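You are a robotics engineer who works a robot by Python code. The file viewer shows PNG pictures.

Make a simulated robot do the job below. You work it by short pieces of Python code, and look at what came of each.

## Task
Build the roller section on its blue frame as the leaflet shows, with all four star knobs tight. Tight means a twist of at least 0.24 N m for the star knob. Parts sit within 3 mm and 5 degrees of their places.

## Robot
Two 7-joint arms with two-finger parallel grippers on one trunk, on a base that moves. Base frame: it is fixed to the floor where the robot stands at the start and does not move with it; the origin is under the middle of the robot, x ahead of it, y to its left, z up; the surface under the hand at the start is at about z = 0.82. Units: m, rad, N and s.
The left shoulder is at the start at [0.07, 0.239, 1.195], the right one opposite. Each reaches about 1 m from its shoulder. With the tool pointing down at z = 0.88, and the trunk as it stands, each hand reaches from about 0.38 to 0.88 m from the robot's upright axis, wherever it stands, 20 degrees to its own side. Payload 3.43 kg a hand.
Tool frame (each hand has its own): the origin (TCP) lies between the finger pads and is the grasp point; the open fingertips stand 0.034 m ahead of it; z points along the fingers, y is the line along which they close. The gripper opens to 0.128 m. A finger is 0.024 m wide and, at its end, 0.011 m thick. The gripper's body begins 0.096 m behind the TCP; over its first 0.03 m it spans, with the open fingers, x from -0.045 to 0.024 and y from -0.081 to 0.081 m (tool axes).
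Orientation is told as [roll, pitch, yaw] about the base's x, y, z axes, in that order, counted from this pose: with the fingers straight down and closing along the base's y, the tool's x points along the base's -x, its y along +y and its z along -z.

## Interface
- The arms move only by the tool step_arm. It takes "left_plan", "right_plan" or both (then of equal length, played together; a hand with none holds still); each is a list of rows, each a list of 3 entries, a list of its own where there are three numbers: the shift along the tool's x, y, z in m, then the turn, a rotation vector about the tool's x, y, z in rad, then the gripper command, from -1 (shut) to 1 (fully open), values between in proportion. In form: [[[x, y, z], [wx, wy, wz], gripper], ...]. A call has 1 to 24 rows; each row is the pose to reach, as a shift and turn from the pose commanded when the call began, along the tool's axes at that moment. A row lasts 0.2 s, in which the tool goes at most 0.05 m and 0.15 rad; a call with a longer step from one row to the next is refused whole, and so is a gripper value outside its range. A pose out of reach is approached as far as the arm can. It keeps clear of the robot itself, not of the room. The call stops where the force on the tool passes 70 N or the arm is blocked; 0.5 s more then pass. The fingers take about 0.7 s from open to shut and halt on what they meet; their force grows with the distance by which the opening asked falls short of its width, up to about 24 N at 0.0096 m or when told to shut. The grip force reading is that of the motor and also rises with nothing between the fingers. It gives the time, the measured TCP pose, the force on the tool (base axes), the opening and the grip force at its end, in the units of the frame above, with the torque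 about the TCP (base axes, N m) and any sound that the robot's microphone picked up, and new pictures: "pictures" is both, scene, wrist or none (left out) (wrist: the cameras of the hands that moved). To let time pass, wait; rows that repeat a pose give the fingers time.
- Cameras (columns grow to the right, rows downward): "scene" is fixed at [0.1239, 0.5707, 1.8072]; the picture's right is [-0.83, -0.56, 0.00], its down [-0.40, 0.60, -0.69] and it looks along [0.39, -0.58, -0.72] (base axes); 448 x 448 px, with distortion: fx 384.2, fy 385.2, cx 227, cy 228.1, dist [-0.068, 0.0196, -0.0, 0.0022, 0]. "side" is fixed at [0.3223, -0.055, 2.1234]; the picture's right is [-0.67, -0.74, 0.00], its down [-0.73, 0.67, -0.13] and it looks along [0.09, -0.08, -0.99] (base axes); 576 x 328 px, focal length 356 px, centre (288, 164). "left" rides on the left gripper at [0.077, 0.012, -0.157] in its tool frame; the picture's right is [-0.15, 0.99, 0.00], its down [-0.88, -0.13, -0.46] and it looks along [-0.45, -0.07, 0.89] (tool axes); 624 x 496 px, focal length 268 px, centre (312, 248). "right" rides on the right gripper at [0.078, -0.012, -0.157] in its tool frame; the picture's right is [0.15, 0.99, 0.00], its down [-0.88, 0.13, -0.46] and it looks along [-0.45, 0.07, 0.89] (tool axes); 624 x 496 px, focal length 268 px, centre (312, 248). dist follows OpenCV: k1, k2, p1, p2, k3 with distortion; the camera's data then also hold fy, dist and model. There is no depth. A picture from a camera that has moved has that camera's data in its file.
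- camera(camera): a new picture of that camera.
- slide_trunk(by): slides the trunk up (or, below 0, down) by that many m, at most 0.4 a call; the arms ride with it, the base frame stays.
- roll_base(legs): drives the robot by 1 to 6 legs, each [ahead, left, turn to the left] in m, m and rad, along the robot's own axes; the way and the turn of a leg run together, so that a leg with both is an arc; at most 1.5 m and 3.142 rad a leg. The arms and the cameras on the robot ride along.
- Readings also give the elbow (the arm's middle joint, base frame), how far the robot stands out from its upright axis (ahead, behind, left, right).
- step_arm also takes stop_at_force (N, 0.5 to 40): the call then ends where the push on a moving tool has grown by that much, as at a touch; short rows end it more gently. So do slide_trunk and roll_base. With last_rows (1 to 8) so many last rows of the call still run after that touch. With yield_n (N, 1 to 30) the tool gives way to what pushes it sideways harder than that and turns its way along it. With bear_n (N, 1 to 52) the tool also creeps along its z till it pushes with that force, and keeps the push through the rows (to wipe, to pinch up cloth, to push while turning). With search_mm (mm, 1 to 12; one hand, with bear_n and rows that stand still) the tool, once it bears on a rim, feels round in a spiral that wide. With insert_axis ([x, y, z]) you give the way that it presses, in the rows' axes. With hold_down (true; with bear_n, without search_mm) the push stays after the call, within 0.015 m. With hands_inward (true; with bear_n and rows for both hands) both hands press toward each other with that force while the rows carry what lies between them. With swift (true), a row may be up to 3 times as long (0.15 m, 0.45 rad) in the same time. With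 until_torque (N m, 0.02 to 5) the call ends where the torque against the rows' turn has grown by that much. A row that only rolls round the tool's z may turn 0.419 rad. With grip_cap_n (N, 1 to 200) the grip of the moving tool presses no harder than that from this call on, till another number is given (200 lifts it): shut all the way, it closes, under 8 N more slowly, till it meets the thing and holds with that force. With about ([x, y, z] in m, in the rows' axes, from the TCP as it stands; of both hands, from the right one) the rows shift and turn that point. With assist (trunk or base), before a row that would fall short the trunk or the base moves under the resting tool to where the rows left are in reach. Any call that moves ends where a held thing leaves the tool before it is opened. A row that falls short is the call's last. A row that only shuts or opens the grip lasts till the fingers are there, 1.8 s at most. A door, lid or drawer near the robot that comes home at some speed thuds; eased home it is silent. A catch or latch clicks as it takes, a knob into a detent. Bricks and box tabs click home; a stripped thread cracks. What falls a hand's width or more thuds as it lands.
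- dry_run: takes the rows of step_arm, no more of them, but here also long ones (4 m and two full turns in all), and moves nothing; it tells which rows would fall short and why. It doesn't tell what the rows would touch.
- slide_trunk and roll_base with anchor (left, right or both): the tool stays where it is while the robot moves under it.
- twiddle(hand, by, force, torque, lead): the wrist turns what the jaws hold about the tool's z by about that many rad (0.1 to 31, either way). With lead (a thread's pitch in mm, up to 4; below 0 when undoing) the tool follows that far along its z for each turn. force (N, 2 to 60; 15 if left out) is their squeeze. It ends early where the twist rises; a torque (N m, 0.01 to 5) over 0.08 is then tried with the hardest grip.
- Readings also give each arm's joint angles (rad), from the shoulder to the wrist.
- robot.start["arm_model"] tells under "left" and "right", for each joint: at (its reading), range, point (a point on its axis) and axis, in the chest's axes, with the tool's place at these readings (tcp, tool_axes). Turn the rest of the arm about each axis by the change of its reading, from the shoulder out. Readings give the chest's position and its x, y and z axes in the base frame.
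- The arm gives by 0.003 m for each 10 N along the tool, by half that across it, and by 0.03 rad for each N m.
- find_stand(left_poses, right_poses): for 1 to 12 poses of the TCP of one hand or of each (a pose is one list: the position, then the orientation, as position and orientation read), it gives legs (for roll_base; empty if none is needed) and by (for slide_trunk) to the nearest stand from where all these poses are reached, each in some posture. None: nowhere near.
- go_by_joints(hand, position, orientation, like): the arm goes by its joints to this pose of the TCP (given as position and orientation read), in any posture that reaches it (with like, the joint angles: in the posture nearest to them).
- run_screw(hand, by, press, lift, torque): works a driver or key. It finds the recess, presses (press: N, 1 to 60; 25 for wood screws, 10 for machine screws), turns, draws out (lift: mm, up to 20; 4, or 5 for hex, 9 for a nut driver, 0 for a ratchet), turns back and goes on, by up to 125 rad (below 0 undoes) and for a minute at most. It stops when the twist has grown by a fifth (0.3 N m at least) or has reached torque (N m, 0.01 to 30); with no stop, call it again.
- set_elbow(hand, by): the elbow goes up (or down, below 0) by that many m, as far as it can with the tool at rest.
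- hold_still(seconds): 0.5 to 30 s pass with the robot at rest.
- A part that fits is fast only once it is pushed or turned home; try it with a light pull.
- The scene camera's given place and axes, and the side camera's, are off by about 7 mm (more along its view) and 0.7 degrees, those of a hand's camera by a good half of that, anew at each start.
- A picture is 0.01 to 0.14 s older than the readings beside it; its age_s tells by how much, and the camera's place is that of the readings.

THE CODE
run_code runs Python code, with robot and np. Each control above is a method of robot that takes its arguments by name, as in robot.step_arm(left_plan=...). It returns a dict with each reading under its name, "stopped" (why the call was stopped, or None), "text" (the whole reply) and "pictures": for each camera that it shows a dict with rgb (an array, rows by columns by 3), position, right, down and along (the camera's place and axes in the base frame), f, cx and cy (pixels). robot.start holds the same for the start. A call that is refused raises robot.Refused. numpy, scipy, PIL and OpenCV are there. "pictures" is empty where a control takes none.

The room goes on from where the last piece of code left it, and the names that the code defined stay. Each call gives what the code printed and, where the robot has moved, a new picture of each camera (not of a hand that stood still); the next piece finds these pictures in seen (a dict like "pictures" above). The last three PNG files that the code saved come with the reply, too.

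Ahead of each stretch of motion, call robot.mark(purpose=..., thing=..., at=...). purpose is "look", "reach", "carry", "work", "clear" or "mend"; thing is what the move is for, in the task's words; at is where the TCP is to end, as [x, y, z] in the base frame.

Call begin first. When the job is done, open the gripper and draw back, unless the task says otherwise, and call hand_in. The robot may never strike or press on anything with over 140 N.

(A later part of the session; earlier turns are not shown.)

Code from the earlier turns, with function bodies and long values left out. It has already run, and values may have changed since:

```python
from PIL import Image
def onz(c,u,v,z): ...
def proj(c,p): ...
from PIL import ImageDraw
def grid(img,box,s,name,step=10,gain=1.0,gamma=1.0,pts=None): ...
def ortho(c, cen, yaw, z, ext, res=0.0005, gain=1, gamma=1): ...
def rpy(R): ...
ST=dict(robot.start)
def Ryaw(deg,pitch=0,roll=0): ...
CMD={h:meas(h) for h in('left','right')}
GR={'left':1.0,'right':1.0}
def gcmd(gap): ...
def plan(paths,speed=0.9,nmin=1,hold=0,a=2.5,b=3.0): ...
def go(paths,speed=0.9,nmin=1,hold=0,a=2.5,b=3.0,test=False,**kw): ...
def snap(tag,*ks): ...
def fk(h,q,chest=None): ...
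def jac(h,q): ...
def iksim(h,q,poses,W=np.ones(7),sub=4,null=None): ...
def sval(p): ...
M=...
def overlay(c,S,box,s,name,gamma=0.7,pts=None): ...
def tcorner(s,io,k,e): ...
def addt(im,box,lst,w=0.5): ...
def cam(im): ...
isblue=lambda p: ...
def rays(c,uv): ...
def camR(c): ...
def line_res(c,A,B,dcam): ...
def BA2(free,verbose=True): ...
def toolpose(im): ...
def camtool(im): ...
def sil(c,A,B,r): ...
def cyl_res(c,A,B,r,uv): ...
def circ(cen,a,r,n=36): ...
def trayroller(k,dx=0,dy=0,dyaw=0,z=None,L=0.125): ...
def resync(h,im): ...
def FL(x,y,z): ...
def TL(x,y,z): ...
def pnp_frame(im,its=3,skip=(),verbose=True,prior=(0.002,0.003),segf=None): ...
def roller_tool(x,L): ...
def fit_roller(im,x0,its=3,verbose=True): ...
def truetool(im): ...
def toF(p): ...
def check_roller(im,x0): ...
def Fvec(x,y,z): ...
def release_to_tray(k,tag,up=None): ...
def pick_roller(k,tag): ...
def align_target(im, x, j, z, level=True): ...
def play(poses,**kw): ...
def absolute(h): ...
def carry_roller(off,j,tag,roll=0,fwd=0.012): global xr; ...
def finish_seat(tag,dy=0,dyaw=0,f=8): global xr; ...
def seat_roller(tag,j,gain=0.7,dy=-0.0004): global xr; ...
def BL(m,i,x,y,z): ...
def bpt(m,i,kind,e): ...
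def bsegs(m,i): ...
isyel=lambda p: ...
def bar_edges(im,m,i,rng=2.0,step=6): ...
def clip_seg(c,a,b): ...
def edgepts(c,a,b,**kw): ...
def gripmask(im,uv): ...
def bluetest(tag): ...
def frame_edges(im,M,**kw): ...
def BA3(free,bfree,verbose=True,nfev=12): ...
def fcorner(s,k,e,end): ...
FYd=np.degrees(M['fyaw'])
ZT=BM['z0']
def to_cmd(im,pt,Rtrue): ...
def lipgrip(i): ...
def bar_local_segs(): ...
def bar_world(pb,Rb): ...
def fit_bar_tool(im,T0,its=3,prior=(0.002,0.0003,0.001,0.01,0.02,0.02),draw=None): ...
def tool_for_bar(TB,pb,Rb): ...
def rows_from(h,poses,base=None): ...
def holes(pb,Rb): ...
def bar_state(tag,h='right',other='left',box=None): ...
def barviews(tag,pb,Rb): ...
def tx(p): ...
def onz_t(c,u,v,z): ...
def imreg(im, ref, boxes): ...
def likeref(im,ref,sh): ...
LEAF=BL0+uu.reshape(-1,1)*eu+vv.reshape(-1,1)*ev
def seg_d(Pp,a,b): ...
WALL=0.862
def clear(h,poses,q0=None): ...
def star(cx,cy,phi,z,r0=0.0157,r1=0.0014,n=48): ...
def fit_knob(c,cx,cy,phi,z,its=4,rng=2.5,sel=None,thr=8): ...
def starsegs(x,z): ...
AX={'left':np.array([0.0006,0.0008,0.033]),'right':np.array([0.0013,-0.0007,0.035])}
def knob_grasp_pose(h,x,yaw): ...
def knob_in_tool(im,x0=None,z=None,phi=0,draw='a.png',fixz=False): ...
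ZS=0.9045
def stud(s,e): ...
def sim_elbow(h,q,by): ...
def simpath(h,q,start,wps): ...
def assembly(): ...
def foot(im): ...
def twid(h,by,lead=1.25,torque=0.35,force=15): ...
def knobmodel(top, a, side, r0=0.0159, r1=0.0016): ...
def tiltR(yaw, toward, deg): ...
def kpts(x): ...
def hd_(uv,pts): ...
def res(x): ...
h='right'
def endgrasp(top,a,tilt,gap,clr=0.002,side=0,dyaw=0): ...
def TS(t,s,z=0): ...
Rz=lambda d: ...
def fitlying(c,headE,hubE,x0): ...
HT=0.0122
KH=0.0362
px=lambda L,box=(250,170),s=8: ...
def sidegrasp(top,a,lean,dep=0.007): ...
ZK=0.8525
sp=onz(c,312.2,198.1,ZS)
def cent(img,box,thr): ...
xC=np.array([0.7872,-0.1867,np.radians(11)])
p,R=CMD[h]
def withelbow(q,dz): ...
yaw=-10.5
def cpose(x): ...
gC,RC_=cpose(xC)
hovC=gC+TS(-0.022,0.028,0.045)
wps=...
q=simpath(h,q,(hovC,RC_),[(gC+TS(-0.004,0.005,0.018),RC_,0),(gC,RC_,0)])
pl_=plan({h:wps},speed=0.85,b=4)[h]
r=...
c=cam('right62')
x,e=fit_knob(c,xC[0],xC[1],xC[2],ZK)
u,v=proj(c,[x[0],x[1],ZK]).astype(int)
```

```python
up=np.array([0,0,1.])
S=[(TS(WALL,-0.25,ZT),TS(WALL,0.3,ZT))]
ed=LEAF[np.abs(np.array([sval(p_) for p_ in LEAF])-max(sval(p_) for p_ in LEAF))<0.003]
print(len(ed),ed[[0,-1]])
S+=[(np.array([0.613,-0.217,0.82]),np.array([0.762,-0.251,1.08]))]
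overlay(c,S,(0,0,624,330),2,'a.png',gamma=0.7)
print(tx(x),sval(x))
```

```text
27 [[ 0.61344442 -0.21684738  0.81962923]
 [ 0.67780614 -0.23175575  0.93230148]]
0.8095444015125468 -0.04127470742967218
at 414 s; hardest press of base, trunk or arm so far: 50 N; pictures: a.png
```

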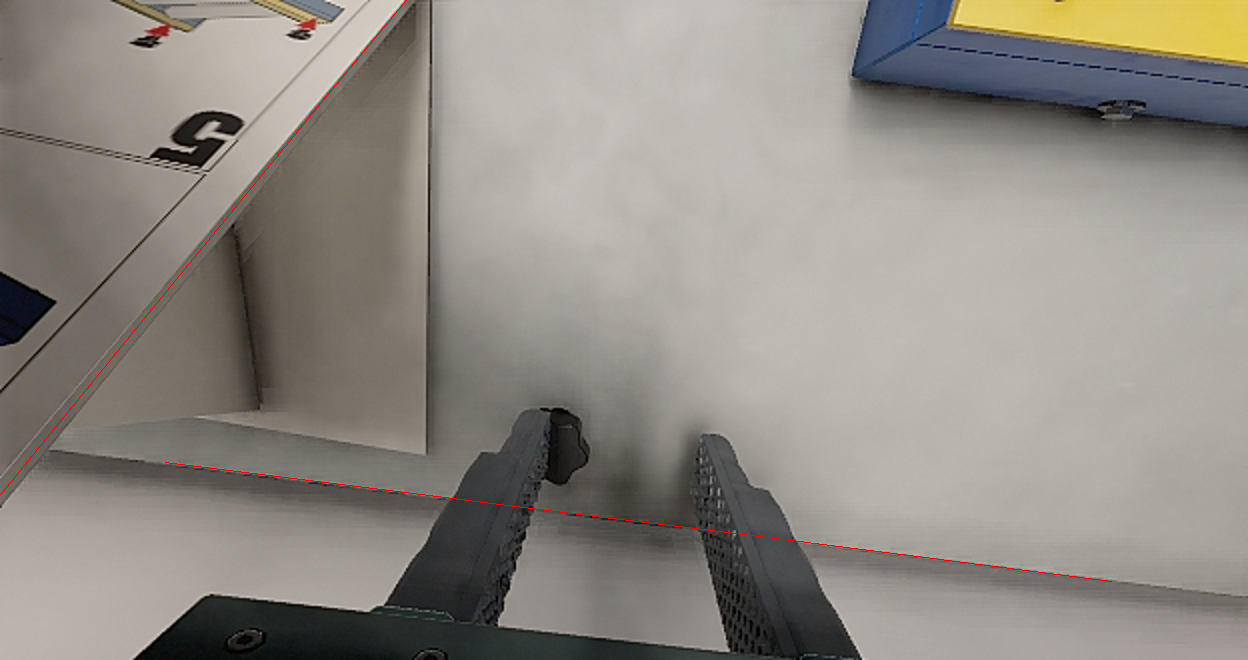

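```python
gC,RC_=cpose(x); resync(h,'right62'); t,Rn=to_cmd('right62',gC,RC_)
wps=[(t+TS(-0.004,0.005,0.021),Rn,gcmd(0.056)),(t,Rn,gcmd(0.054))]
q=simpath(h,ST['right_joint angles'],CMD[h],wps)
r=go({h:wps},speed=0.2,stop_at_force=3.5)
snap('63','right'); xk=knob_in_tool('right63',phi=np.radians(-22))
```

```text
fore,barrel,hand,wall min mm [22. 26.  8.  7.] end [22. 26. 15.  7.] elbow s [-0.249 -0.245] q [ 1.42  0.31 -1.48  0.88 -1.73  1.5  -2.39] elbow [ 0.484 -0.339  1.137]
t 417.4 stopped: None
right pos [0.7908, -0.1875, 0.8755] rpy [0.17, -1.26, -10.43] F [0.0, 0.4, -0.5] T [0.01, 0.01, -0.03] gap 0.0542 gf 0.0
   q [1.421, 0.325, -1.478, 0.918, -1.73, 1.497, -2.368] elbow [0.4828, -0.3477, 1.1383] err mm [1.4, -0.1, -2.0]
  > right joints allow a turn about the tool's z of: [5.411, -0.524]
  > hardest press of base, trunk or arm so far: 50 N
  > stops so far: 1
knob [0.0024 0.0002] phi -22.7 [15.6   1.56] 76
off the axis mm [1.1 0.9]
at 417 s; hardest press of base, trunk or arm so far: 50 N; pictures: scene, right, side, a.png
```

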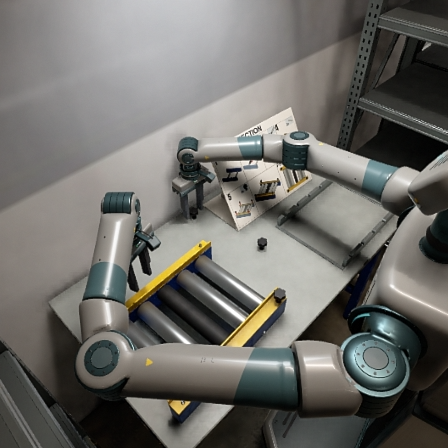

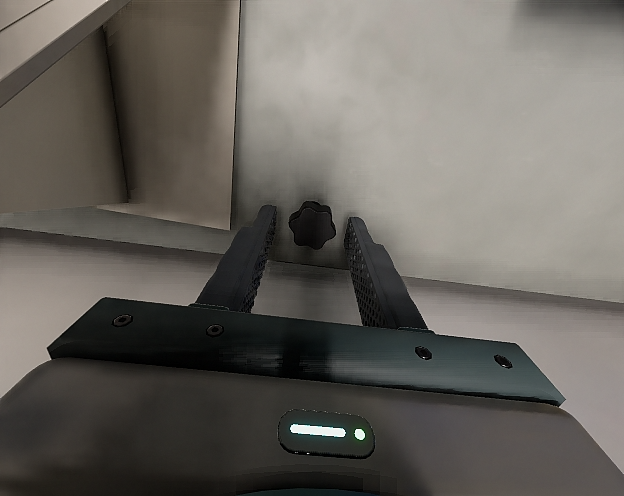

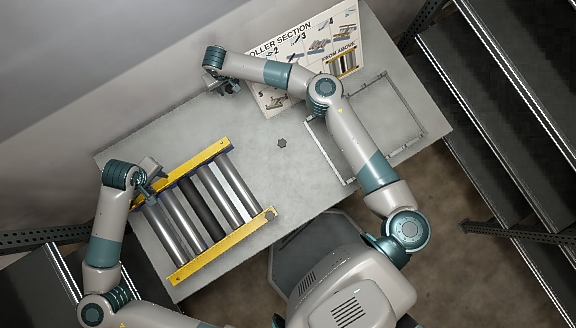

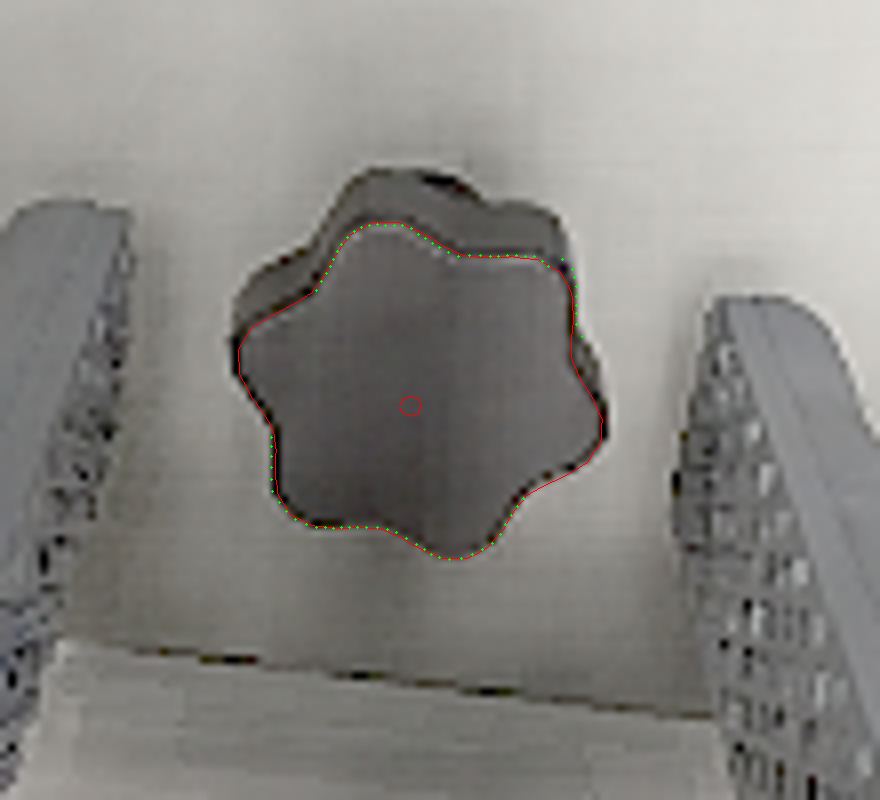

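```python
p,R=CMD[h]; p=p+R@np.array([0.0011,0.0009,0])
r=play({h:[(p,R,gcmd(0.046)),(p,R,gcmd(0.040)),(p,R,gcmd(0.035)),(p,R,gcmd(0.030)),(p,R,-1)]})
snap('64','right'); xk=knob_in_tool('right64',x0=xk[:2],phi=xk[2])
pt,Rt=truetool('right64'); print(np.degrees(rpy(Rt)),pt)
```

```text
t 418.5 stopped: None
right pos [0.7889, -0.1853, 0.8763] rpy [0.06, -1.2, -10.49] F [0.4, 0.0, -0.2] T [0.01, 0.0, 0.01] gap 0.0344 gf 23.8
   q [1.421, 0.321, -1.478, 0.918, -1.728, 1.501, -2.365] elbow [0.4796, -0.3446, 1.1343] err mm [0.4, 1.1, -1.2]
  > right joints allow a turn about the tool's z of: [5.411, -0.524]
  > hardest press of base, trunk or arm so far: 50 N
  > stops so far: 1
knob [ 0.0016 -0.0005] phi -23.0 [15.51  1.57] 75
off the axis mm [0.3 0.2]
[  0.04219016  -1.31573569 -10.53006019] [ 0.78964967 -0.18543548  0.87633404]
at 419 s; hardest press of base, trunk or arm so far: 50 N; pictures: scene, right, side, a.png
```

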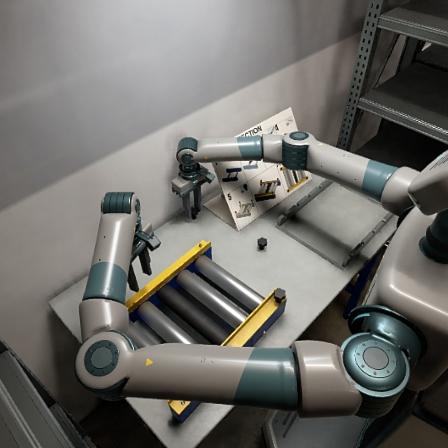

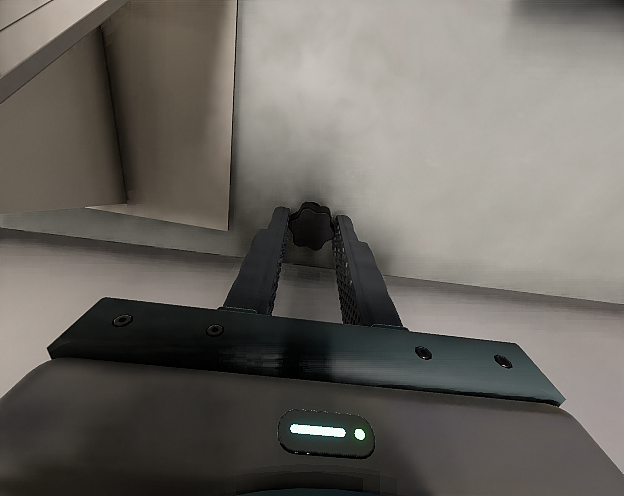

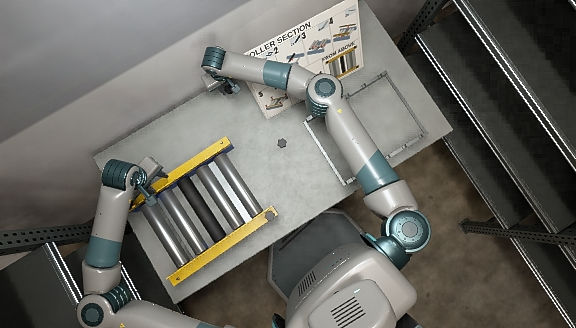

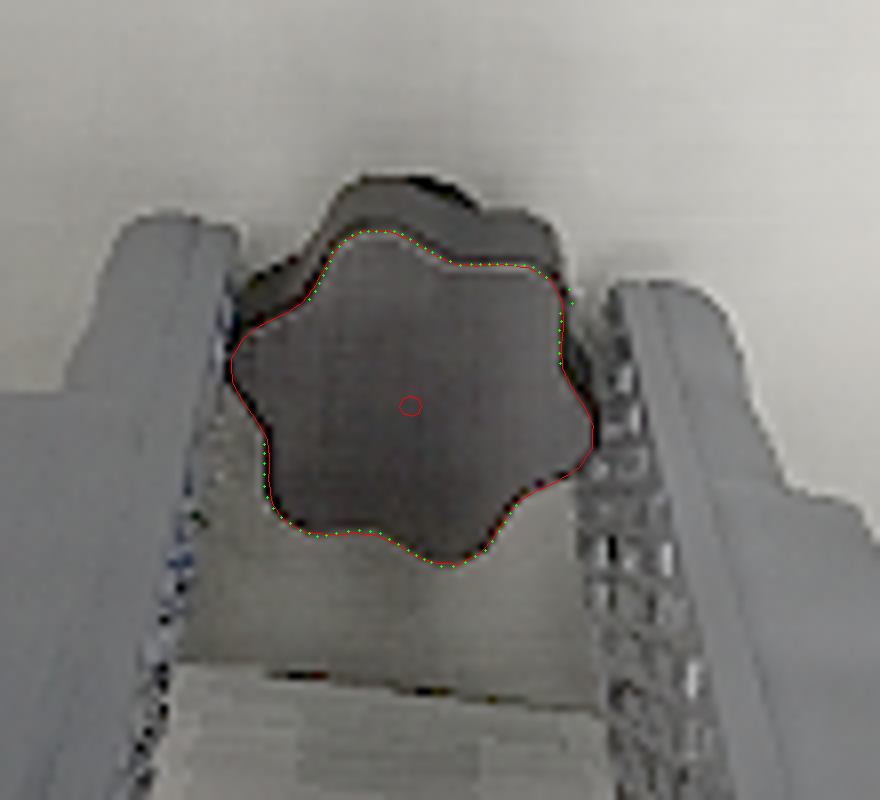

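```python
dn=Rt.T@np.array([0,0,-1.]); ztop=0.0245
KT=np.array([xk[0],xk[1],ztop])+dn*0.0355; print(KT)
absolute(h); p,R=CMD[h]
Rk=Ryaw(-12); tgt=stud(1,-1)+[0,0,0.045]-Rk@KT
wps=[(p+TS(-0.004,0.006,0.014),R,-1),(p+TS(-0.025,0.04,0.06),R,-1),(tgt+TS(0.07,-0.035,-0.005),Rk,-1),(tgt,Rk,-1)]
q=simpath(h,ST['right_joint angles'],CMD[h],wps)
robot.mark(purpose='carry',thing='star knob',at=[float(v) for v in stud(1,-1)-Rk@KT])
r=go({h:wps},speed=0.6,a=4)
snap('65','right'); c=cam('right65')
overlay(c,assembly(),(250,130,390,270),8,'a.png',gamma=0.6)
grid(c['rgb'],(290,175,340,215),20,'b.png',step=5,gamma=0.7)
print(foot('right65')-stud(1,-1))
```

```text
[ 0.00238819 -0.00049596  0.05999063]
fore,barrel,hand,wall min mm [23. 26. 15.  8.] end [212. 243. 160. 176.] elbow s [-0.244 -0.237] q [ 1.55  0.29 -1.41  1.49 -1.6   1.72 -1.74] elbow [ 0.49  -0.332  1.196]
t 421.5 stopped: None
right pos [0.6445, -0.034, 1.0057] rpy [0.11, -0.11, -11.75] F [0.1, -0.1, 0.0] T [-0.01, -0.01, -0.01] gap 0.0344 gf 24.2
   q [1.557, 0.293, -1.417, 1.508, -1.6, 1.716, -1.73] elbow [0.4898, -0.3352, 1.1992] err mm [1.5, 0.4, -3.8]
  > right joints allow a turn about the tool's z of: [4.712, -1.222]
  > hardest press of base, trunk or arm so far: 50 N
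  > stops so far: 1
[0.0005219  0.00065948 0.0417517 ]
at 422 s; hardest press of base, trunk or arm so far: 50 N; pictures: scene, right, side, a.png, b.png
```

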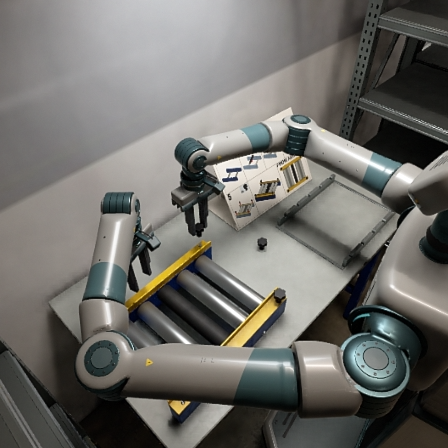

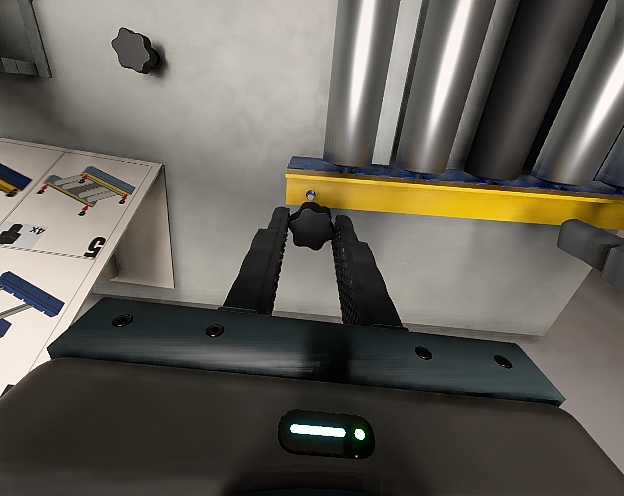

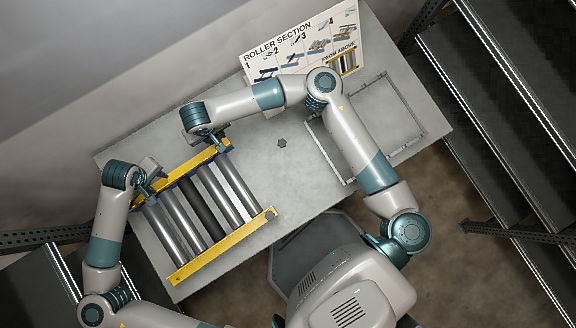

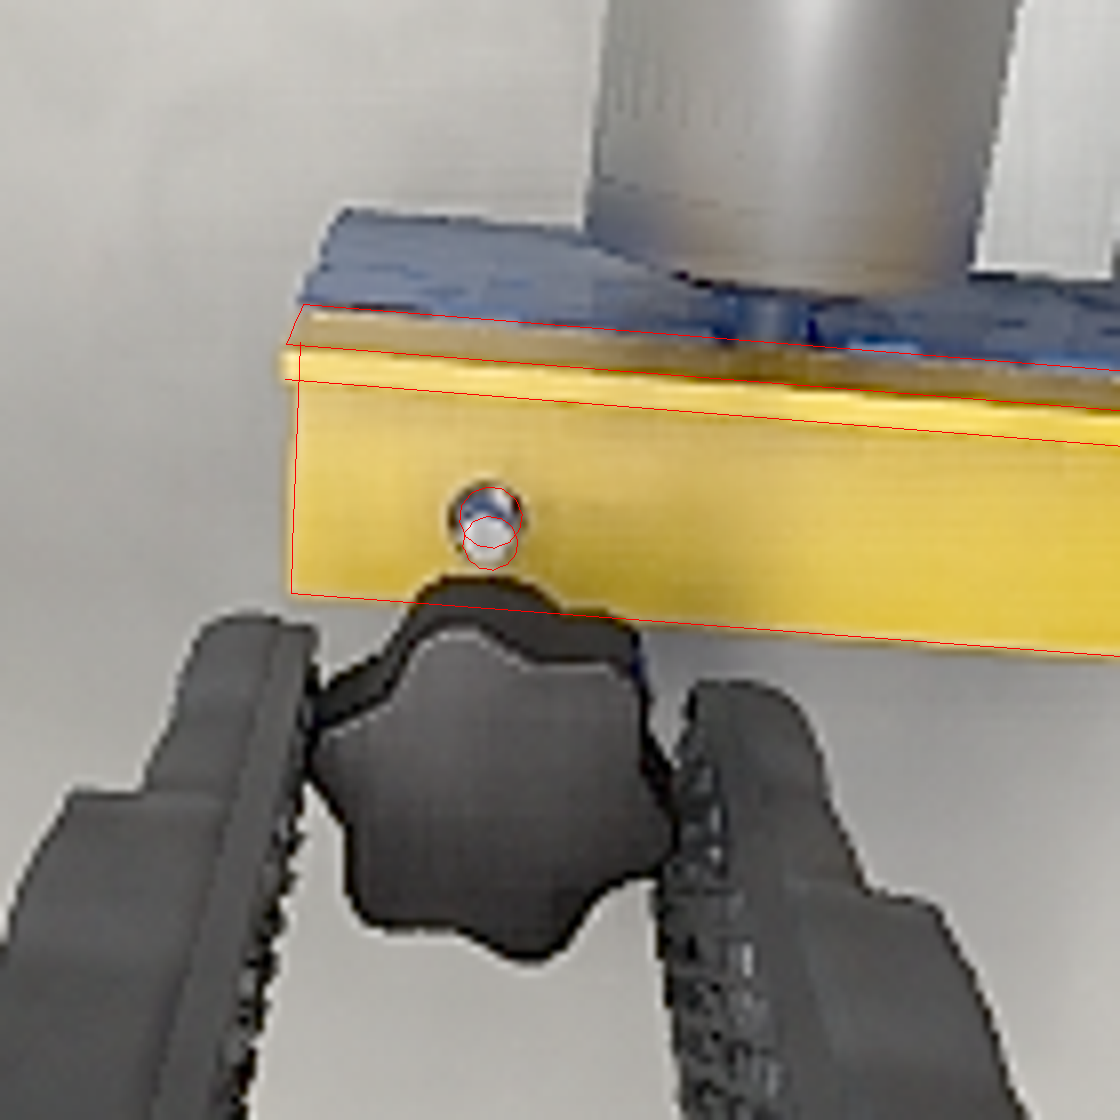

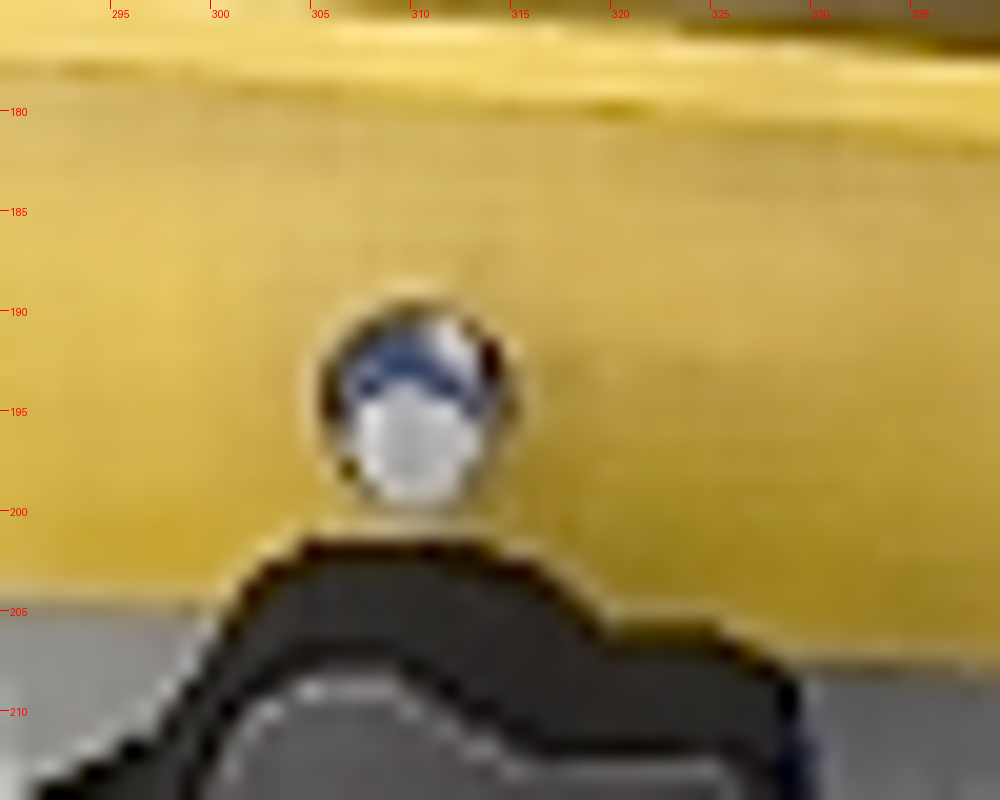

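```python
sp=onz(c,310.2,196.9,ZS); print(sp-stud(1,-1))
resync(h,'right65'); t,Rn=to_cmd('right65',sp-Rk@KT,Rk)
r=go({h:[(t+[0,0,0.015],Rn,-1),(t-[0,0,0.009],Rn,-1)]},speed=0.16,b=1.0,stop_at_force=5)
snap('66','right'); print(foot('right66')-sp); xk2=knob_in_tool('right66',x0=xk[:2],phi=xk[2])
```

```text
[-0.00056277 -0.00056149  0.        ]
t 424.3 stopped: stopped in row 9 (right hand): the force on the tool changed by as much as was asked; the commanded pose now lies on the row's line, as far along as the tool got
right pos [0.6431, -0.0358, 0.9651] rpy [-0.06, 0.06, -12.2] F [-0.8, -0.7, 0.9] T [-0.02, -0.01, 0.03] gap 0.0344 gf 24.1
   q [1.503, 0.302, -1.447, 1.52, -1.646, 1.672, -1.721] elbow [0.4868, -0.3368, 1.1746] err mm [0.0, 0.0, 0.0]
  > right joints allow a turn about the tool's z of: [4.712, -1.222]
  > hardest press of base, trunk or arm so far: 50 N
  > stops so far: 1
  > stopped in row 9 (right hand): the force on the tool changed by as much as was asked; the commanded pose now lies on the row's line, as far along as the tool got
[-0.00068145 -0.00033971  0.00080344]
knob [ 0.0016 -0.0006] phi -23.2 [15.53  1.48] 75
off the axis mm [0.3 0.1]
at 424 s; hardest press of base, trunk or arm so far: 50 N; pictures: scene, right, side, a.png
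```

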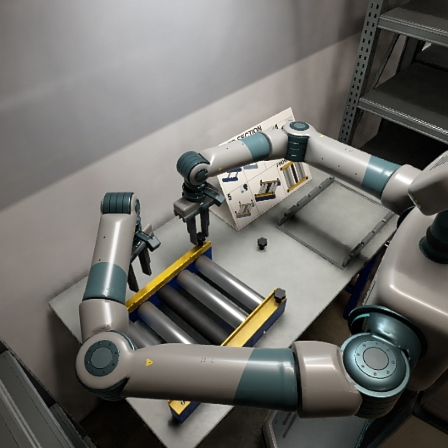

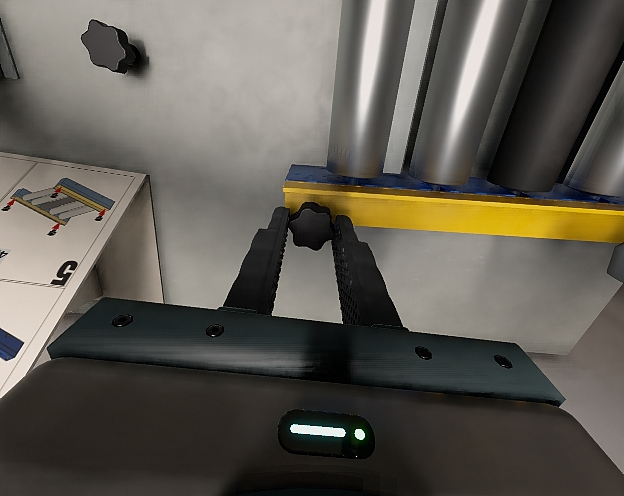

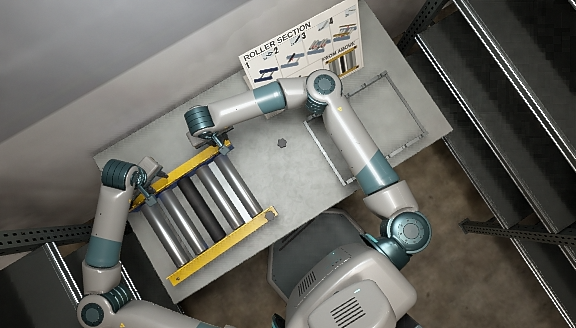

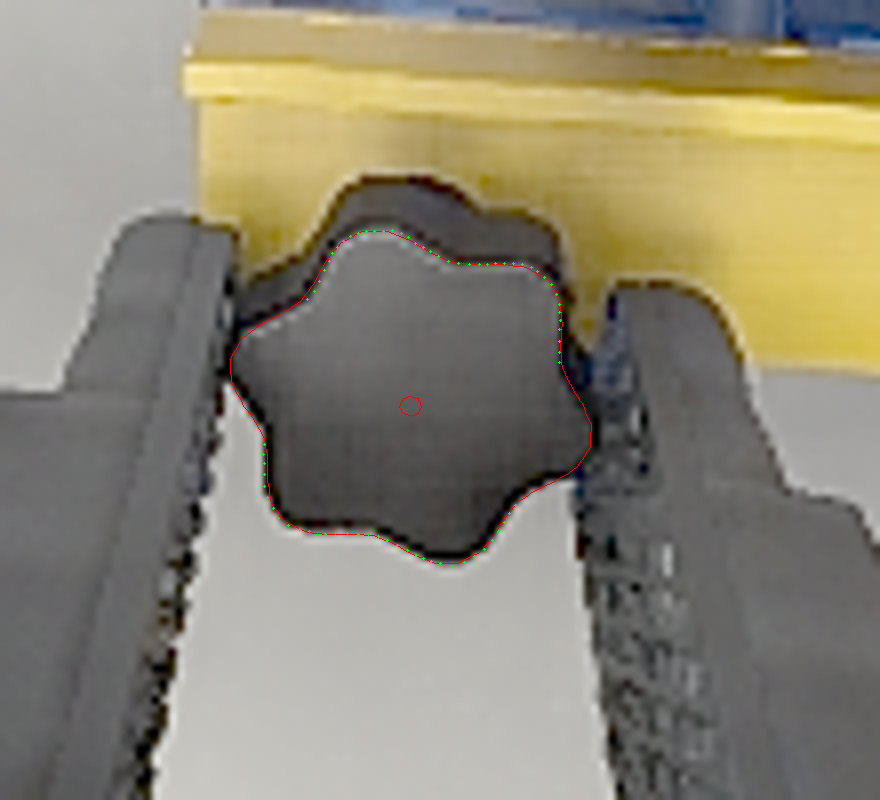

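```python
ims=[]
for im in('right65','right66'):
    I=ortho(cam(im),sp,np.radians(FYd),0.8935,(-0.045,0.025,-0.035,0.045),res=0.000125,gamma=0.8); d=ImageDraw.Draw(I)
    f=Rz(-FYd)@(foot('right66')-sp)
    for (a,b,col) in((0,0,(255,0,0)),(f[0],f[1],(0,255,0))):
        U=(0.045-b)/0.000125;V=(0.025-a)/0.000125; d.ellipse([U-4,V-4,U+4,V+4],outline=col)
    for yy in(-0.0245,): d.line([((0.045-yy)/0.000125,0),((0.045-yy)/0.000125,560)],fill=(255,0,255))
    for xx in(0.012,): d.line([(0,(0.025-xx)/0.000125),(640,(0.025-xx)/0.000125)],fill=(255,0,255))
    ims.append(np.array(I))
Image.fromarray(np.hstack(ims)).save('a.png')
```

```text
at 424 s; hardest press of base, trunk or arm so far: 50 N; pictures: a.png
```

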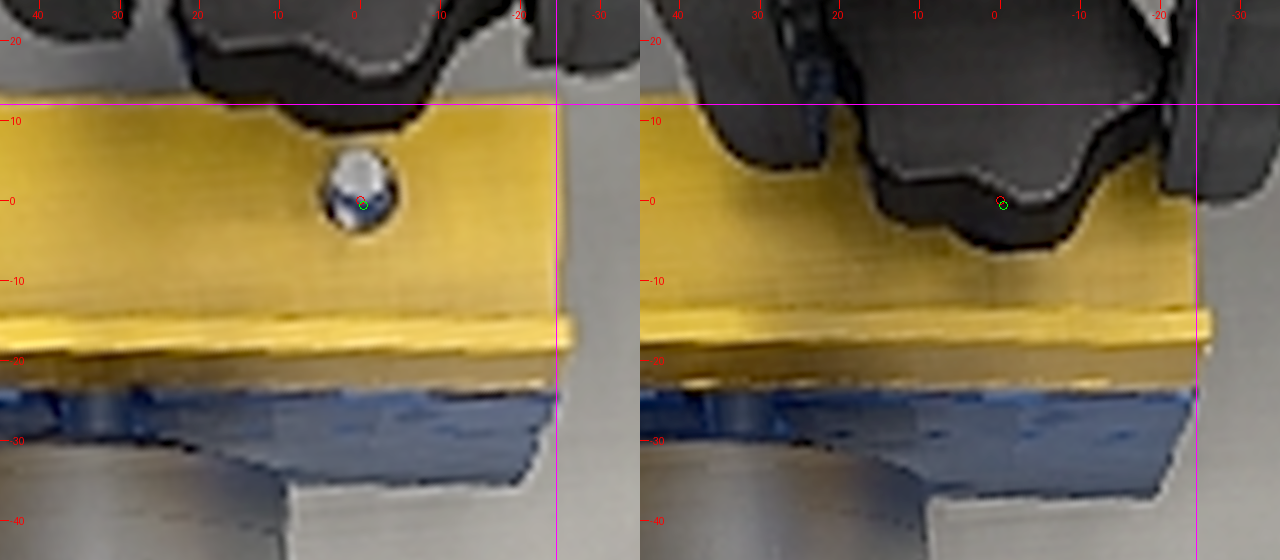

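```python
p,R=CMD[h]; p=p+Rz(FYd)@np.array([0.0006,0.0011,0])
r=play({h:[(p,R,-1)]*3},bear_n=7,search_mm=2)
snap('67','right'); print(foot('right67')-sp); xk2=knob_in_tool('right67',x0=xk[:2],phi=xk[2])
```

```text
t 429.4 stopped: stopped in row 3 (right hand): it sank and bears again, or is held from two sides; the commanded pose is now the measured one
right pos [0.6425, -0.0349, 0.9604] rpy [0.29, 0.29, -12.15] F [-0.8, 0.2, 0.8] T [-0.01, -0.03, 0.04] gap 0.0345 gf 23.7
   q [1.494, 0.304, -1.449, 1.513, -1.649, 1.66, -1.731] elbow [0.485, -0.3378, 1.1672] err mm [0.0, 0.0, 0.0]
  > right joints allow a turn about the tool's z of: [4.712, -1.222]
  > the right tool went since the first touch: [0.0017, 0.0002, -0.0061]
  > hardest press of base, trunk or arm so far: 50 N
  > stops so far: 1
  > stopped in row 3 (right hand): it sank and bears again, or is held from two sides; the commanded pose is now the measured one
[ 0.00013796  0.00027821 -0.00444867]
knob [ 0.0018 -0.0005] phi -21.8 [15.57  1.59] 78
off the axis mm [0.5 0.2]
at 429 s; hardest press of base, trunk or arm so far: 50 N; pictures: scene, right, side, a.png
```

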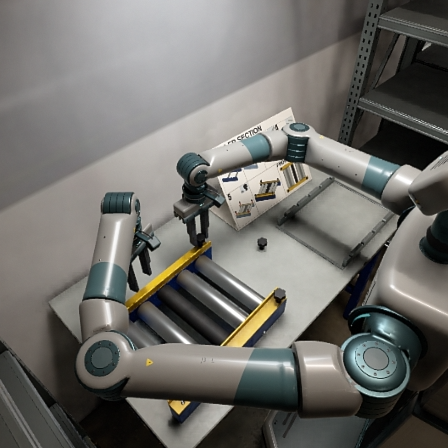

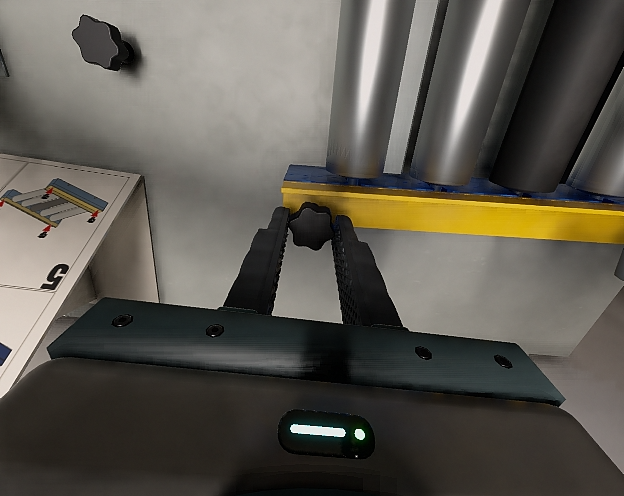

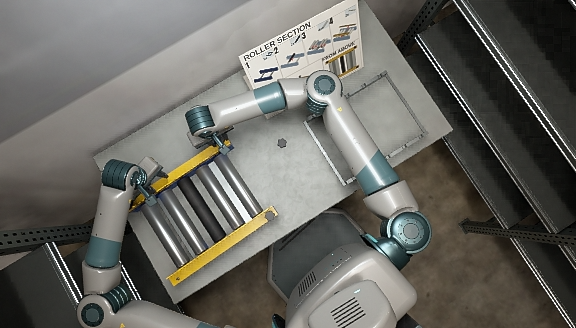

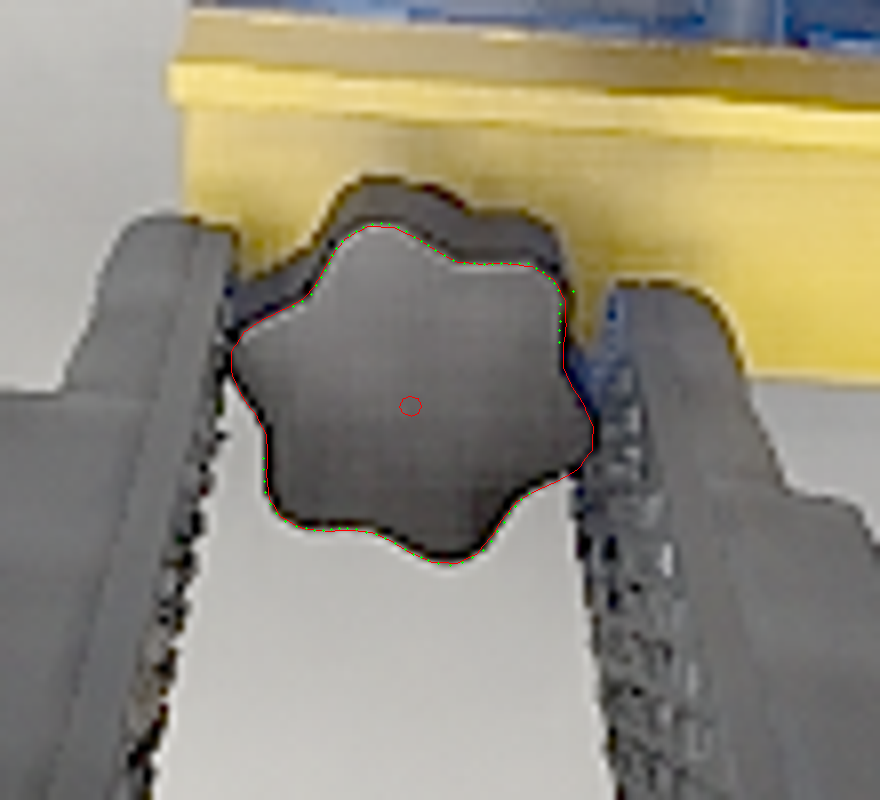

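```python
robot.mark(purpose='work',thing='star knob',at=[float(v) for v in CMD[h][0]-[0,0,0.005]])
r=twid(h,31)
snap('68','right'); c=cam('right68')
x,e=fit_knob(c,sp[0],sp[1],0,M['fz']+0.003+KH)
overlay(c,assembly()+starsegs(x,M['fz']+0.003+KH),(250,150,390,290),8,'a.png',gamma=0.5)
```

```text
t 490.1 stopped: None
right pos [0.6405, -0.0345, 0.9544] rpy [0.11, -0.46, 98.15] F [-0.2, 0.9, 0.3] T [-0.01, -0.01, -0.01] gap 0.0535 gf 0.1
   q [1.407, 0.291, -1.326, 1.529, -1.738, 1.749, 2.628] elbow [0.4857, -0.3332, 1.1375] err mm [0.0, 0.0, 0.0]
  > hardest press of base, trunk or arm so far: 50 N
  > stops so far: 1
  > fingers rolled: 20.071
  > strokes: 7
knob [ 0.6399 -0.0332] phi -1.6 [16.19  1.65] 118
at 490 s; hardest press of base, trunk or arm so far: 50 N; pictures: scene, right, side, a.png
```

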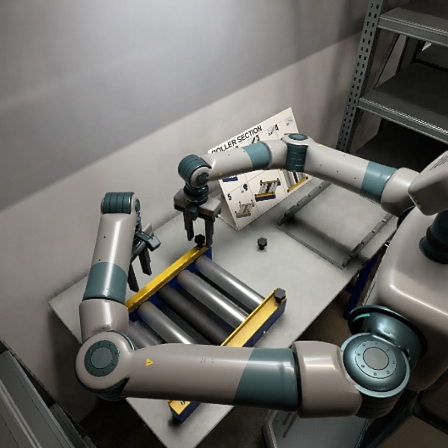

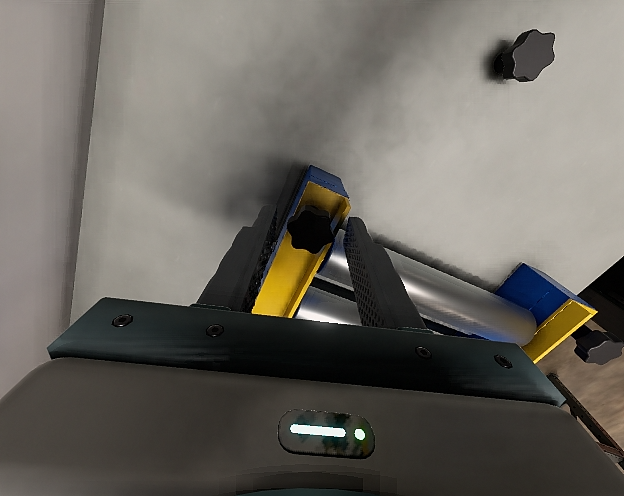

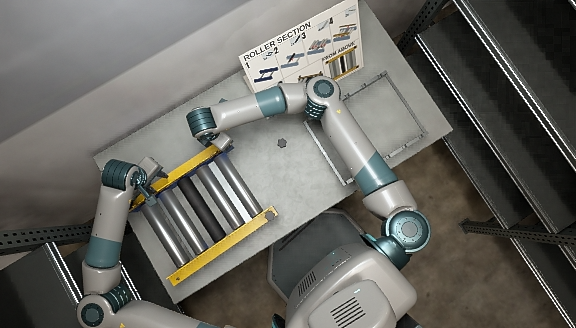

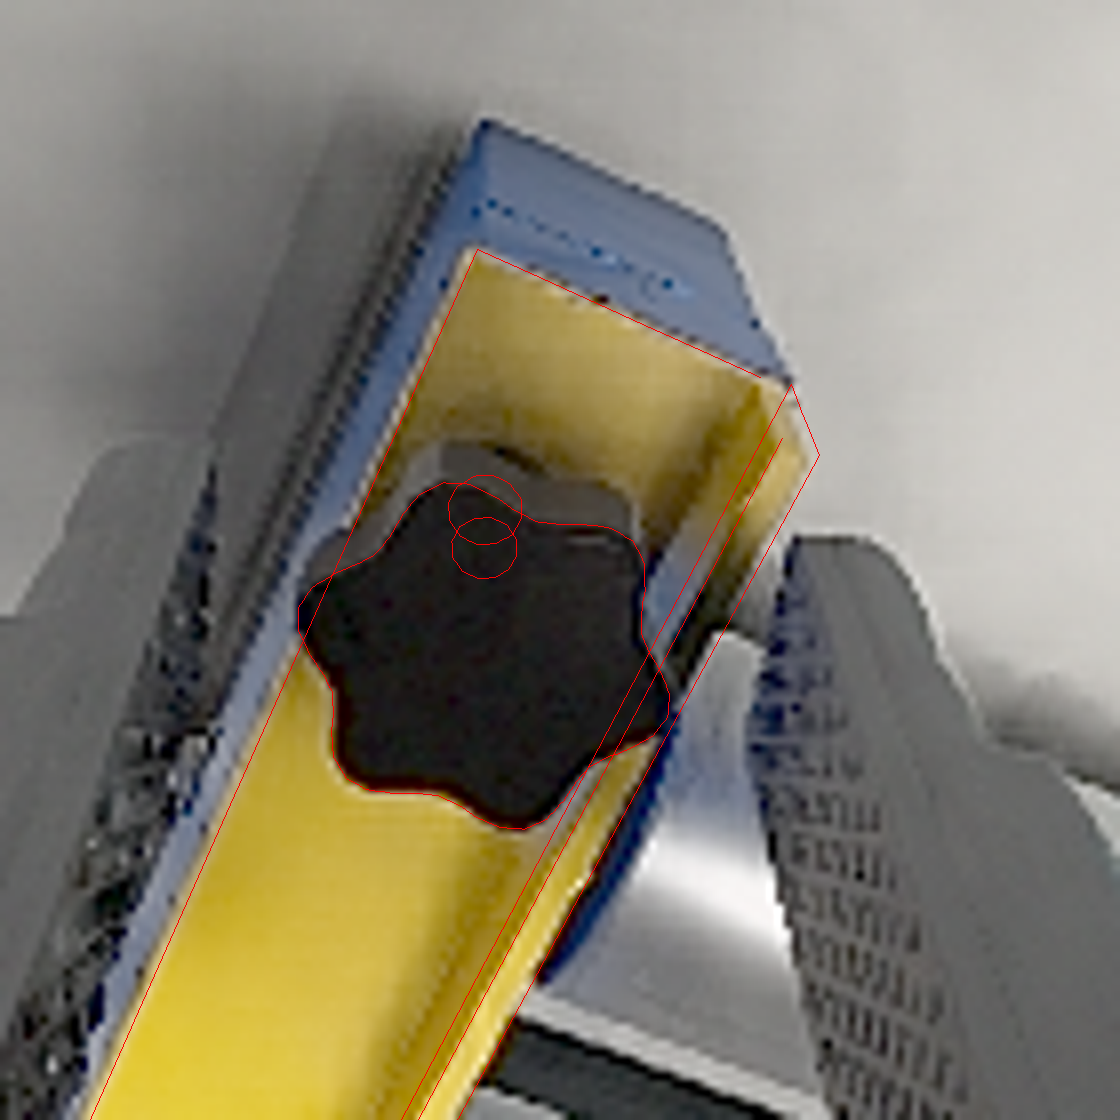

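```python
r=twid(h,15)
snap('69','right'); c=cam('right69')
x,e=fit_knob(c,sp[0],sp[1],0,M['fz']+0.003+KH)
overlay(c,assembly()+starsegs(x,M['fz']+0.003+KH),(250,150,390,290),8,'a.png',gamma=0.5)
```

```text
t 523.8 stopped: the twist at the wrist rose to the torque asked for
right pos [0.6403, -0.0344, 0.9541] rpy [0.06, -0.17, 126.68] F [0.2, 0.4, 0.8] T [0.03, -0.01, 0.01] gap 0.053 gf 0.0
   q [1.426, 0.293, -1.36, 1.524, -1.721, 1.728, 2.129] elbow [0.486, -0.3371, 1.1436] err mm [0.0, 0.0, 0.0]
  > hardest press of base, trunk or arm so far: 50 N
  > stops so far: 1
  > fingers rolled: 5.672
  > strokes: 4
  > stopped: the twist at the wrist rose to the torque asked for
knob [ 0.6397 -0.0328] phi 6.0 [16.13  1.59] 122
at 524 s; hardest press of base, trunk or arm so far: 50 N; pictures: scene, right, side, a.png
```

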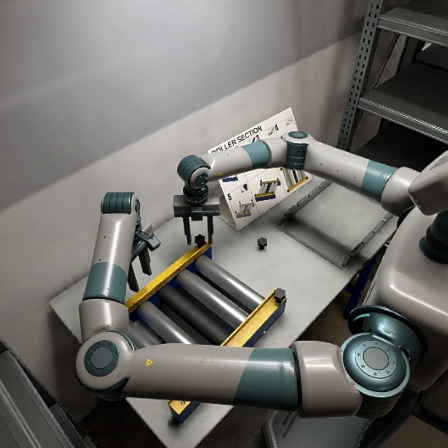

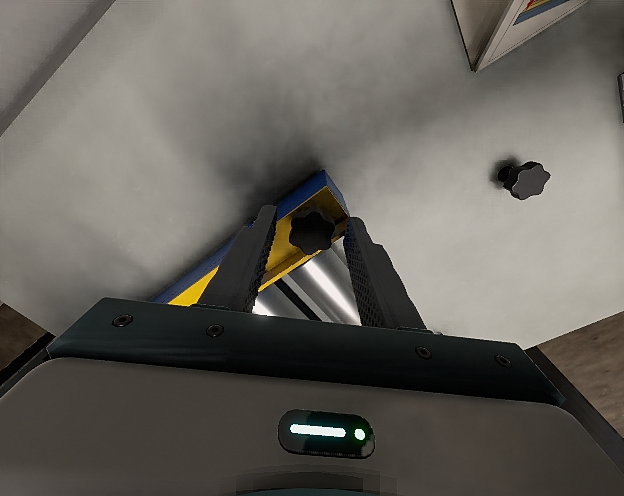

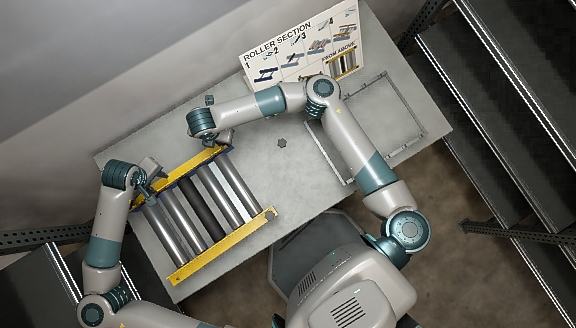

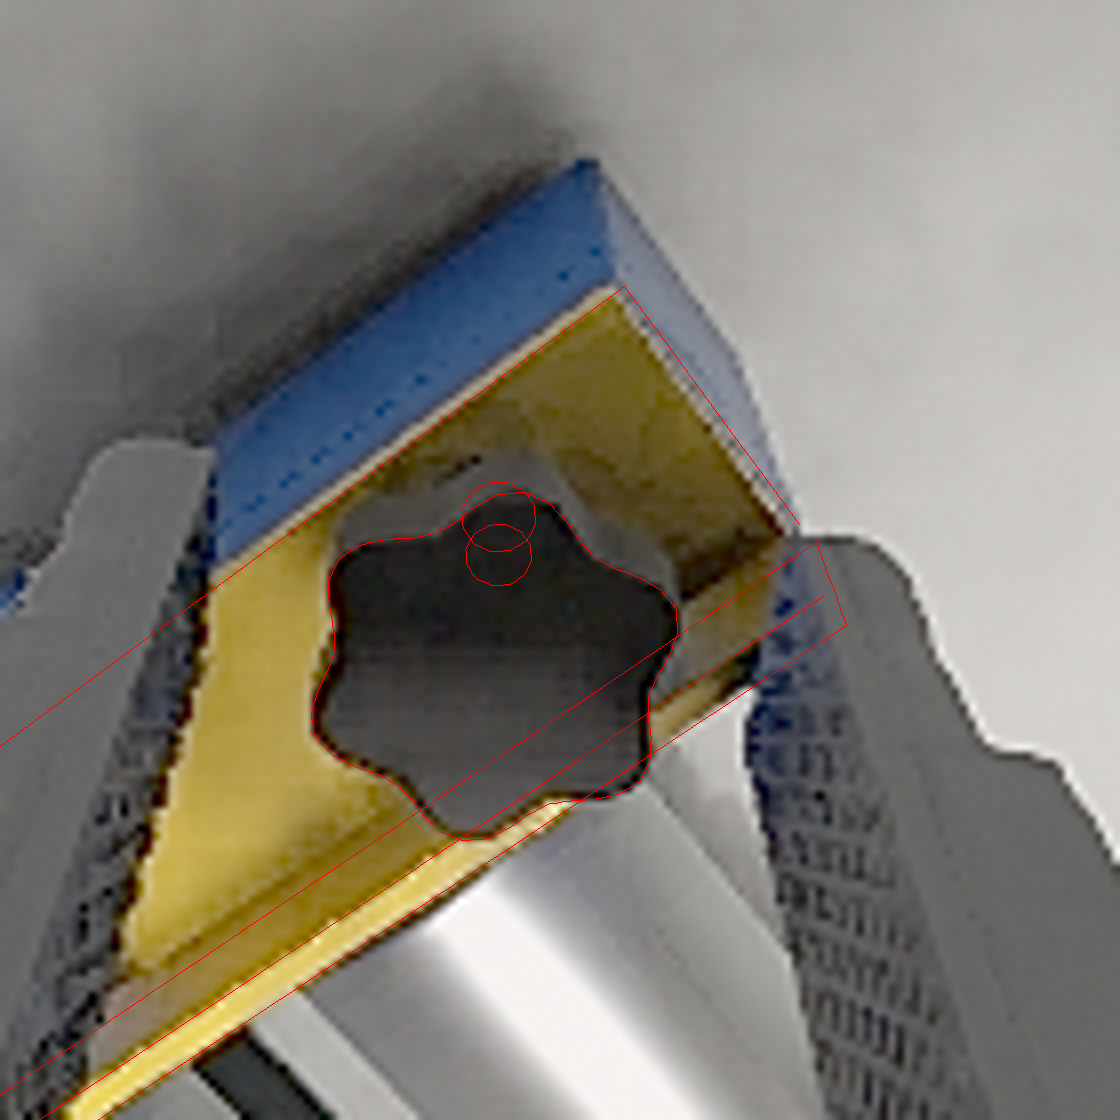

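```python
h='right'; absolute(h); p,R=CMD[h]; Rr=Ryaw(126.7)
park=np.array([0.56,-0.33,1.01])
wpsR=[(p+[0,0,0.045],R,GR[h]),(np.array([0.60,-0.14,1.015]),Rr,GR[h]),(park,Rr,GR[h])]
qR=simpath(h,ST['right_joint angles'],CMD[h],wpsR)
cp0=np.array(ST['chest position'],float)
for sh in([-0.026,-0.14,0],[-0.022,-0.12,0]):
    sh=np.array(sh); ST['chest position']=cp0+sh
    print('shift',sh); clear('right',[(park+sh,Rr,0)],qR)
    pl0,Rl0=fk('left',ST['left_joint angles'])[:2]
    gA,RA=knob_grasp_pose('left',[0.5052,-0.195],68)
    ql=simpath('left',ST['left_joint angles'],(pl0,Rl0),[(gA+[0.02,0.04,0.1],Ryaw(58),0),(gA,RA,0)])
    tN=stud(-1,1)+[0,0,0.058]
    ql=simpath('left',ql,(gA,RA),[(gA+[0,0.02,0.12],RA,0),(np.array([0.47,0.1,1.01]),Ryaw(120),0),(tN+[0,0,0.045],Ryaw(172),0),(tN,Ryaw(172),0)])
ST['chest position']=cp0
cs=cam('side61')
print('shelf post',onz(cs,465,228,0),sval(onz(cs,465,228,0)))
print(ST['stands out'],ST['robot x, y, heading'])
Image.fromarray(((cam('scene61')['rgb'][230:448,240:448]/255.)**0.55*255).astype(np.uint8)).resize((832,872),Image.BICUBIC).save('a.png')
Image.fromarray(((cs['rgb'][100:328,240:576]/255.)**0.6*255).astype(np.uint8)).resize((1008,684),Image.BICUBIC).save('b.png')
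```

```text
fore,barrel,hand,wall min mm [186. 190.  70. 125.] end [207. 190.  70. 151.] elbow s [-0.503 -0.236] q [ 1.42  0.96 -1.23  1.92 -1.58  1.8   1.86] elbow [ 0.339 -0.574  1.169]
shift [-0.026 -0.14   0.   ]
fore,barrel,hand,wall min mm [204. 187.  65. 151.] end [204. 187.  65. 151.] elbow s [-0.645 -0.645] q [ 1.42  0.96 -1.23  1.92 -1.58  1.8   1.86] elbow [ 0.313 -0.714  1.169]
fore,barrel,hand,wall min mm [204. 183.  67. 201.] end [204. 183.  67. 262.] elbow s [0.222 0.389] q [ 1.32  0.17 -1.49  1.72 -1.81  1.64 -0.42] elbow [0.462 0.14  1.094]
fore,barrel,hand,wall min mm [204. 183.  67. 262.] end [683. 669. 596. 441.] elbow s [0.222 0.536] q [ 1.28  1.55 -1.27  2.12 -1.57  1.58  0.43] elbow [0.089 0.527 1.195]
shift [-0.022 -0.12   0.   ]
fore,barrel,hand,wall min mm [204. 187.  66. 150.] end [204. 187.  66. 150.] elbow s [-0.624 -0.624] q [ 1.42  0.96 -1.23  1.92 -1.58  1.8   1.86] elbow [ 0.317 -0.694  1.169]
fore,barrel,hand,wall min mm [204. 183.  67. 201.] end [204. 183.  67. 262.] elbow s [0.223 0.409] q [ 1.32  0.13 -1.5   1.69 -1.81  1.64 -0.4 ] elbow [0.467 0.141 1.095]
fore,barrel,hand,wall min mm [204. 183.  67. 262.] end [683. 671. 596. 441.] elbow s [0.223 0.556] q [ 1.27  1.54 -1.26  2.17 -1.57  1.59  0.49] elbow [0.099 0.547 1.193]
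shelf post [-0.47614395 -0.75045867  0.        ] -0.8243590721256915
[0.72, 0.299, 0.54, 0.407] [0.0017, 0.0005, -0.002]
at 524 s; hardest press of base, trunk or arm so far: 50 N; pictures: a.png, b.png
```

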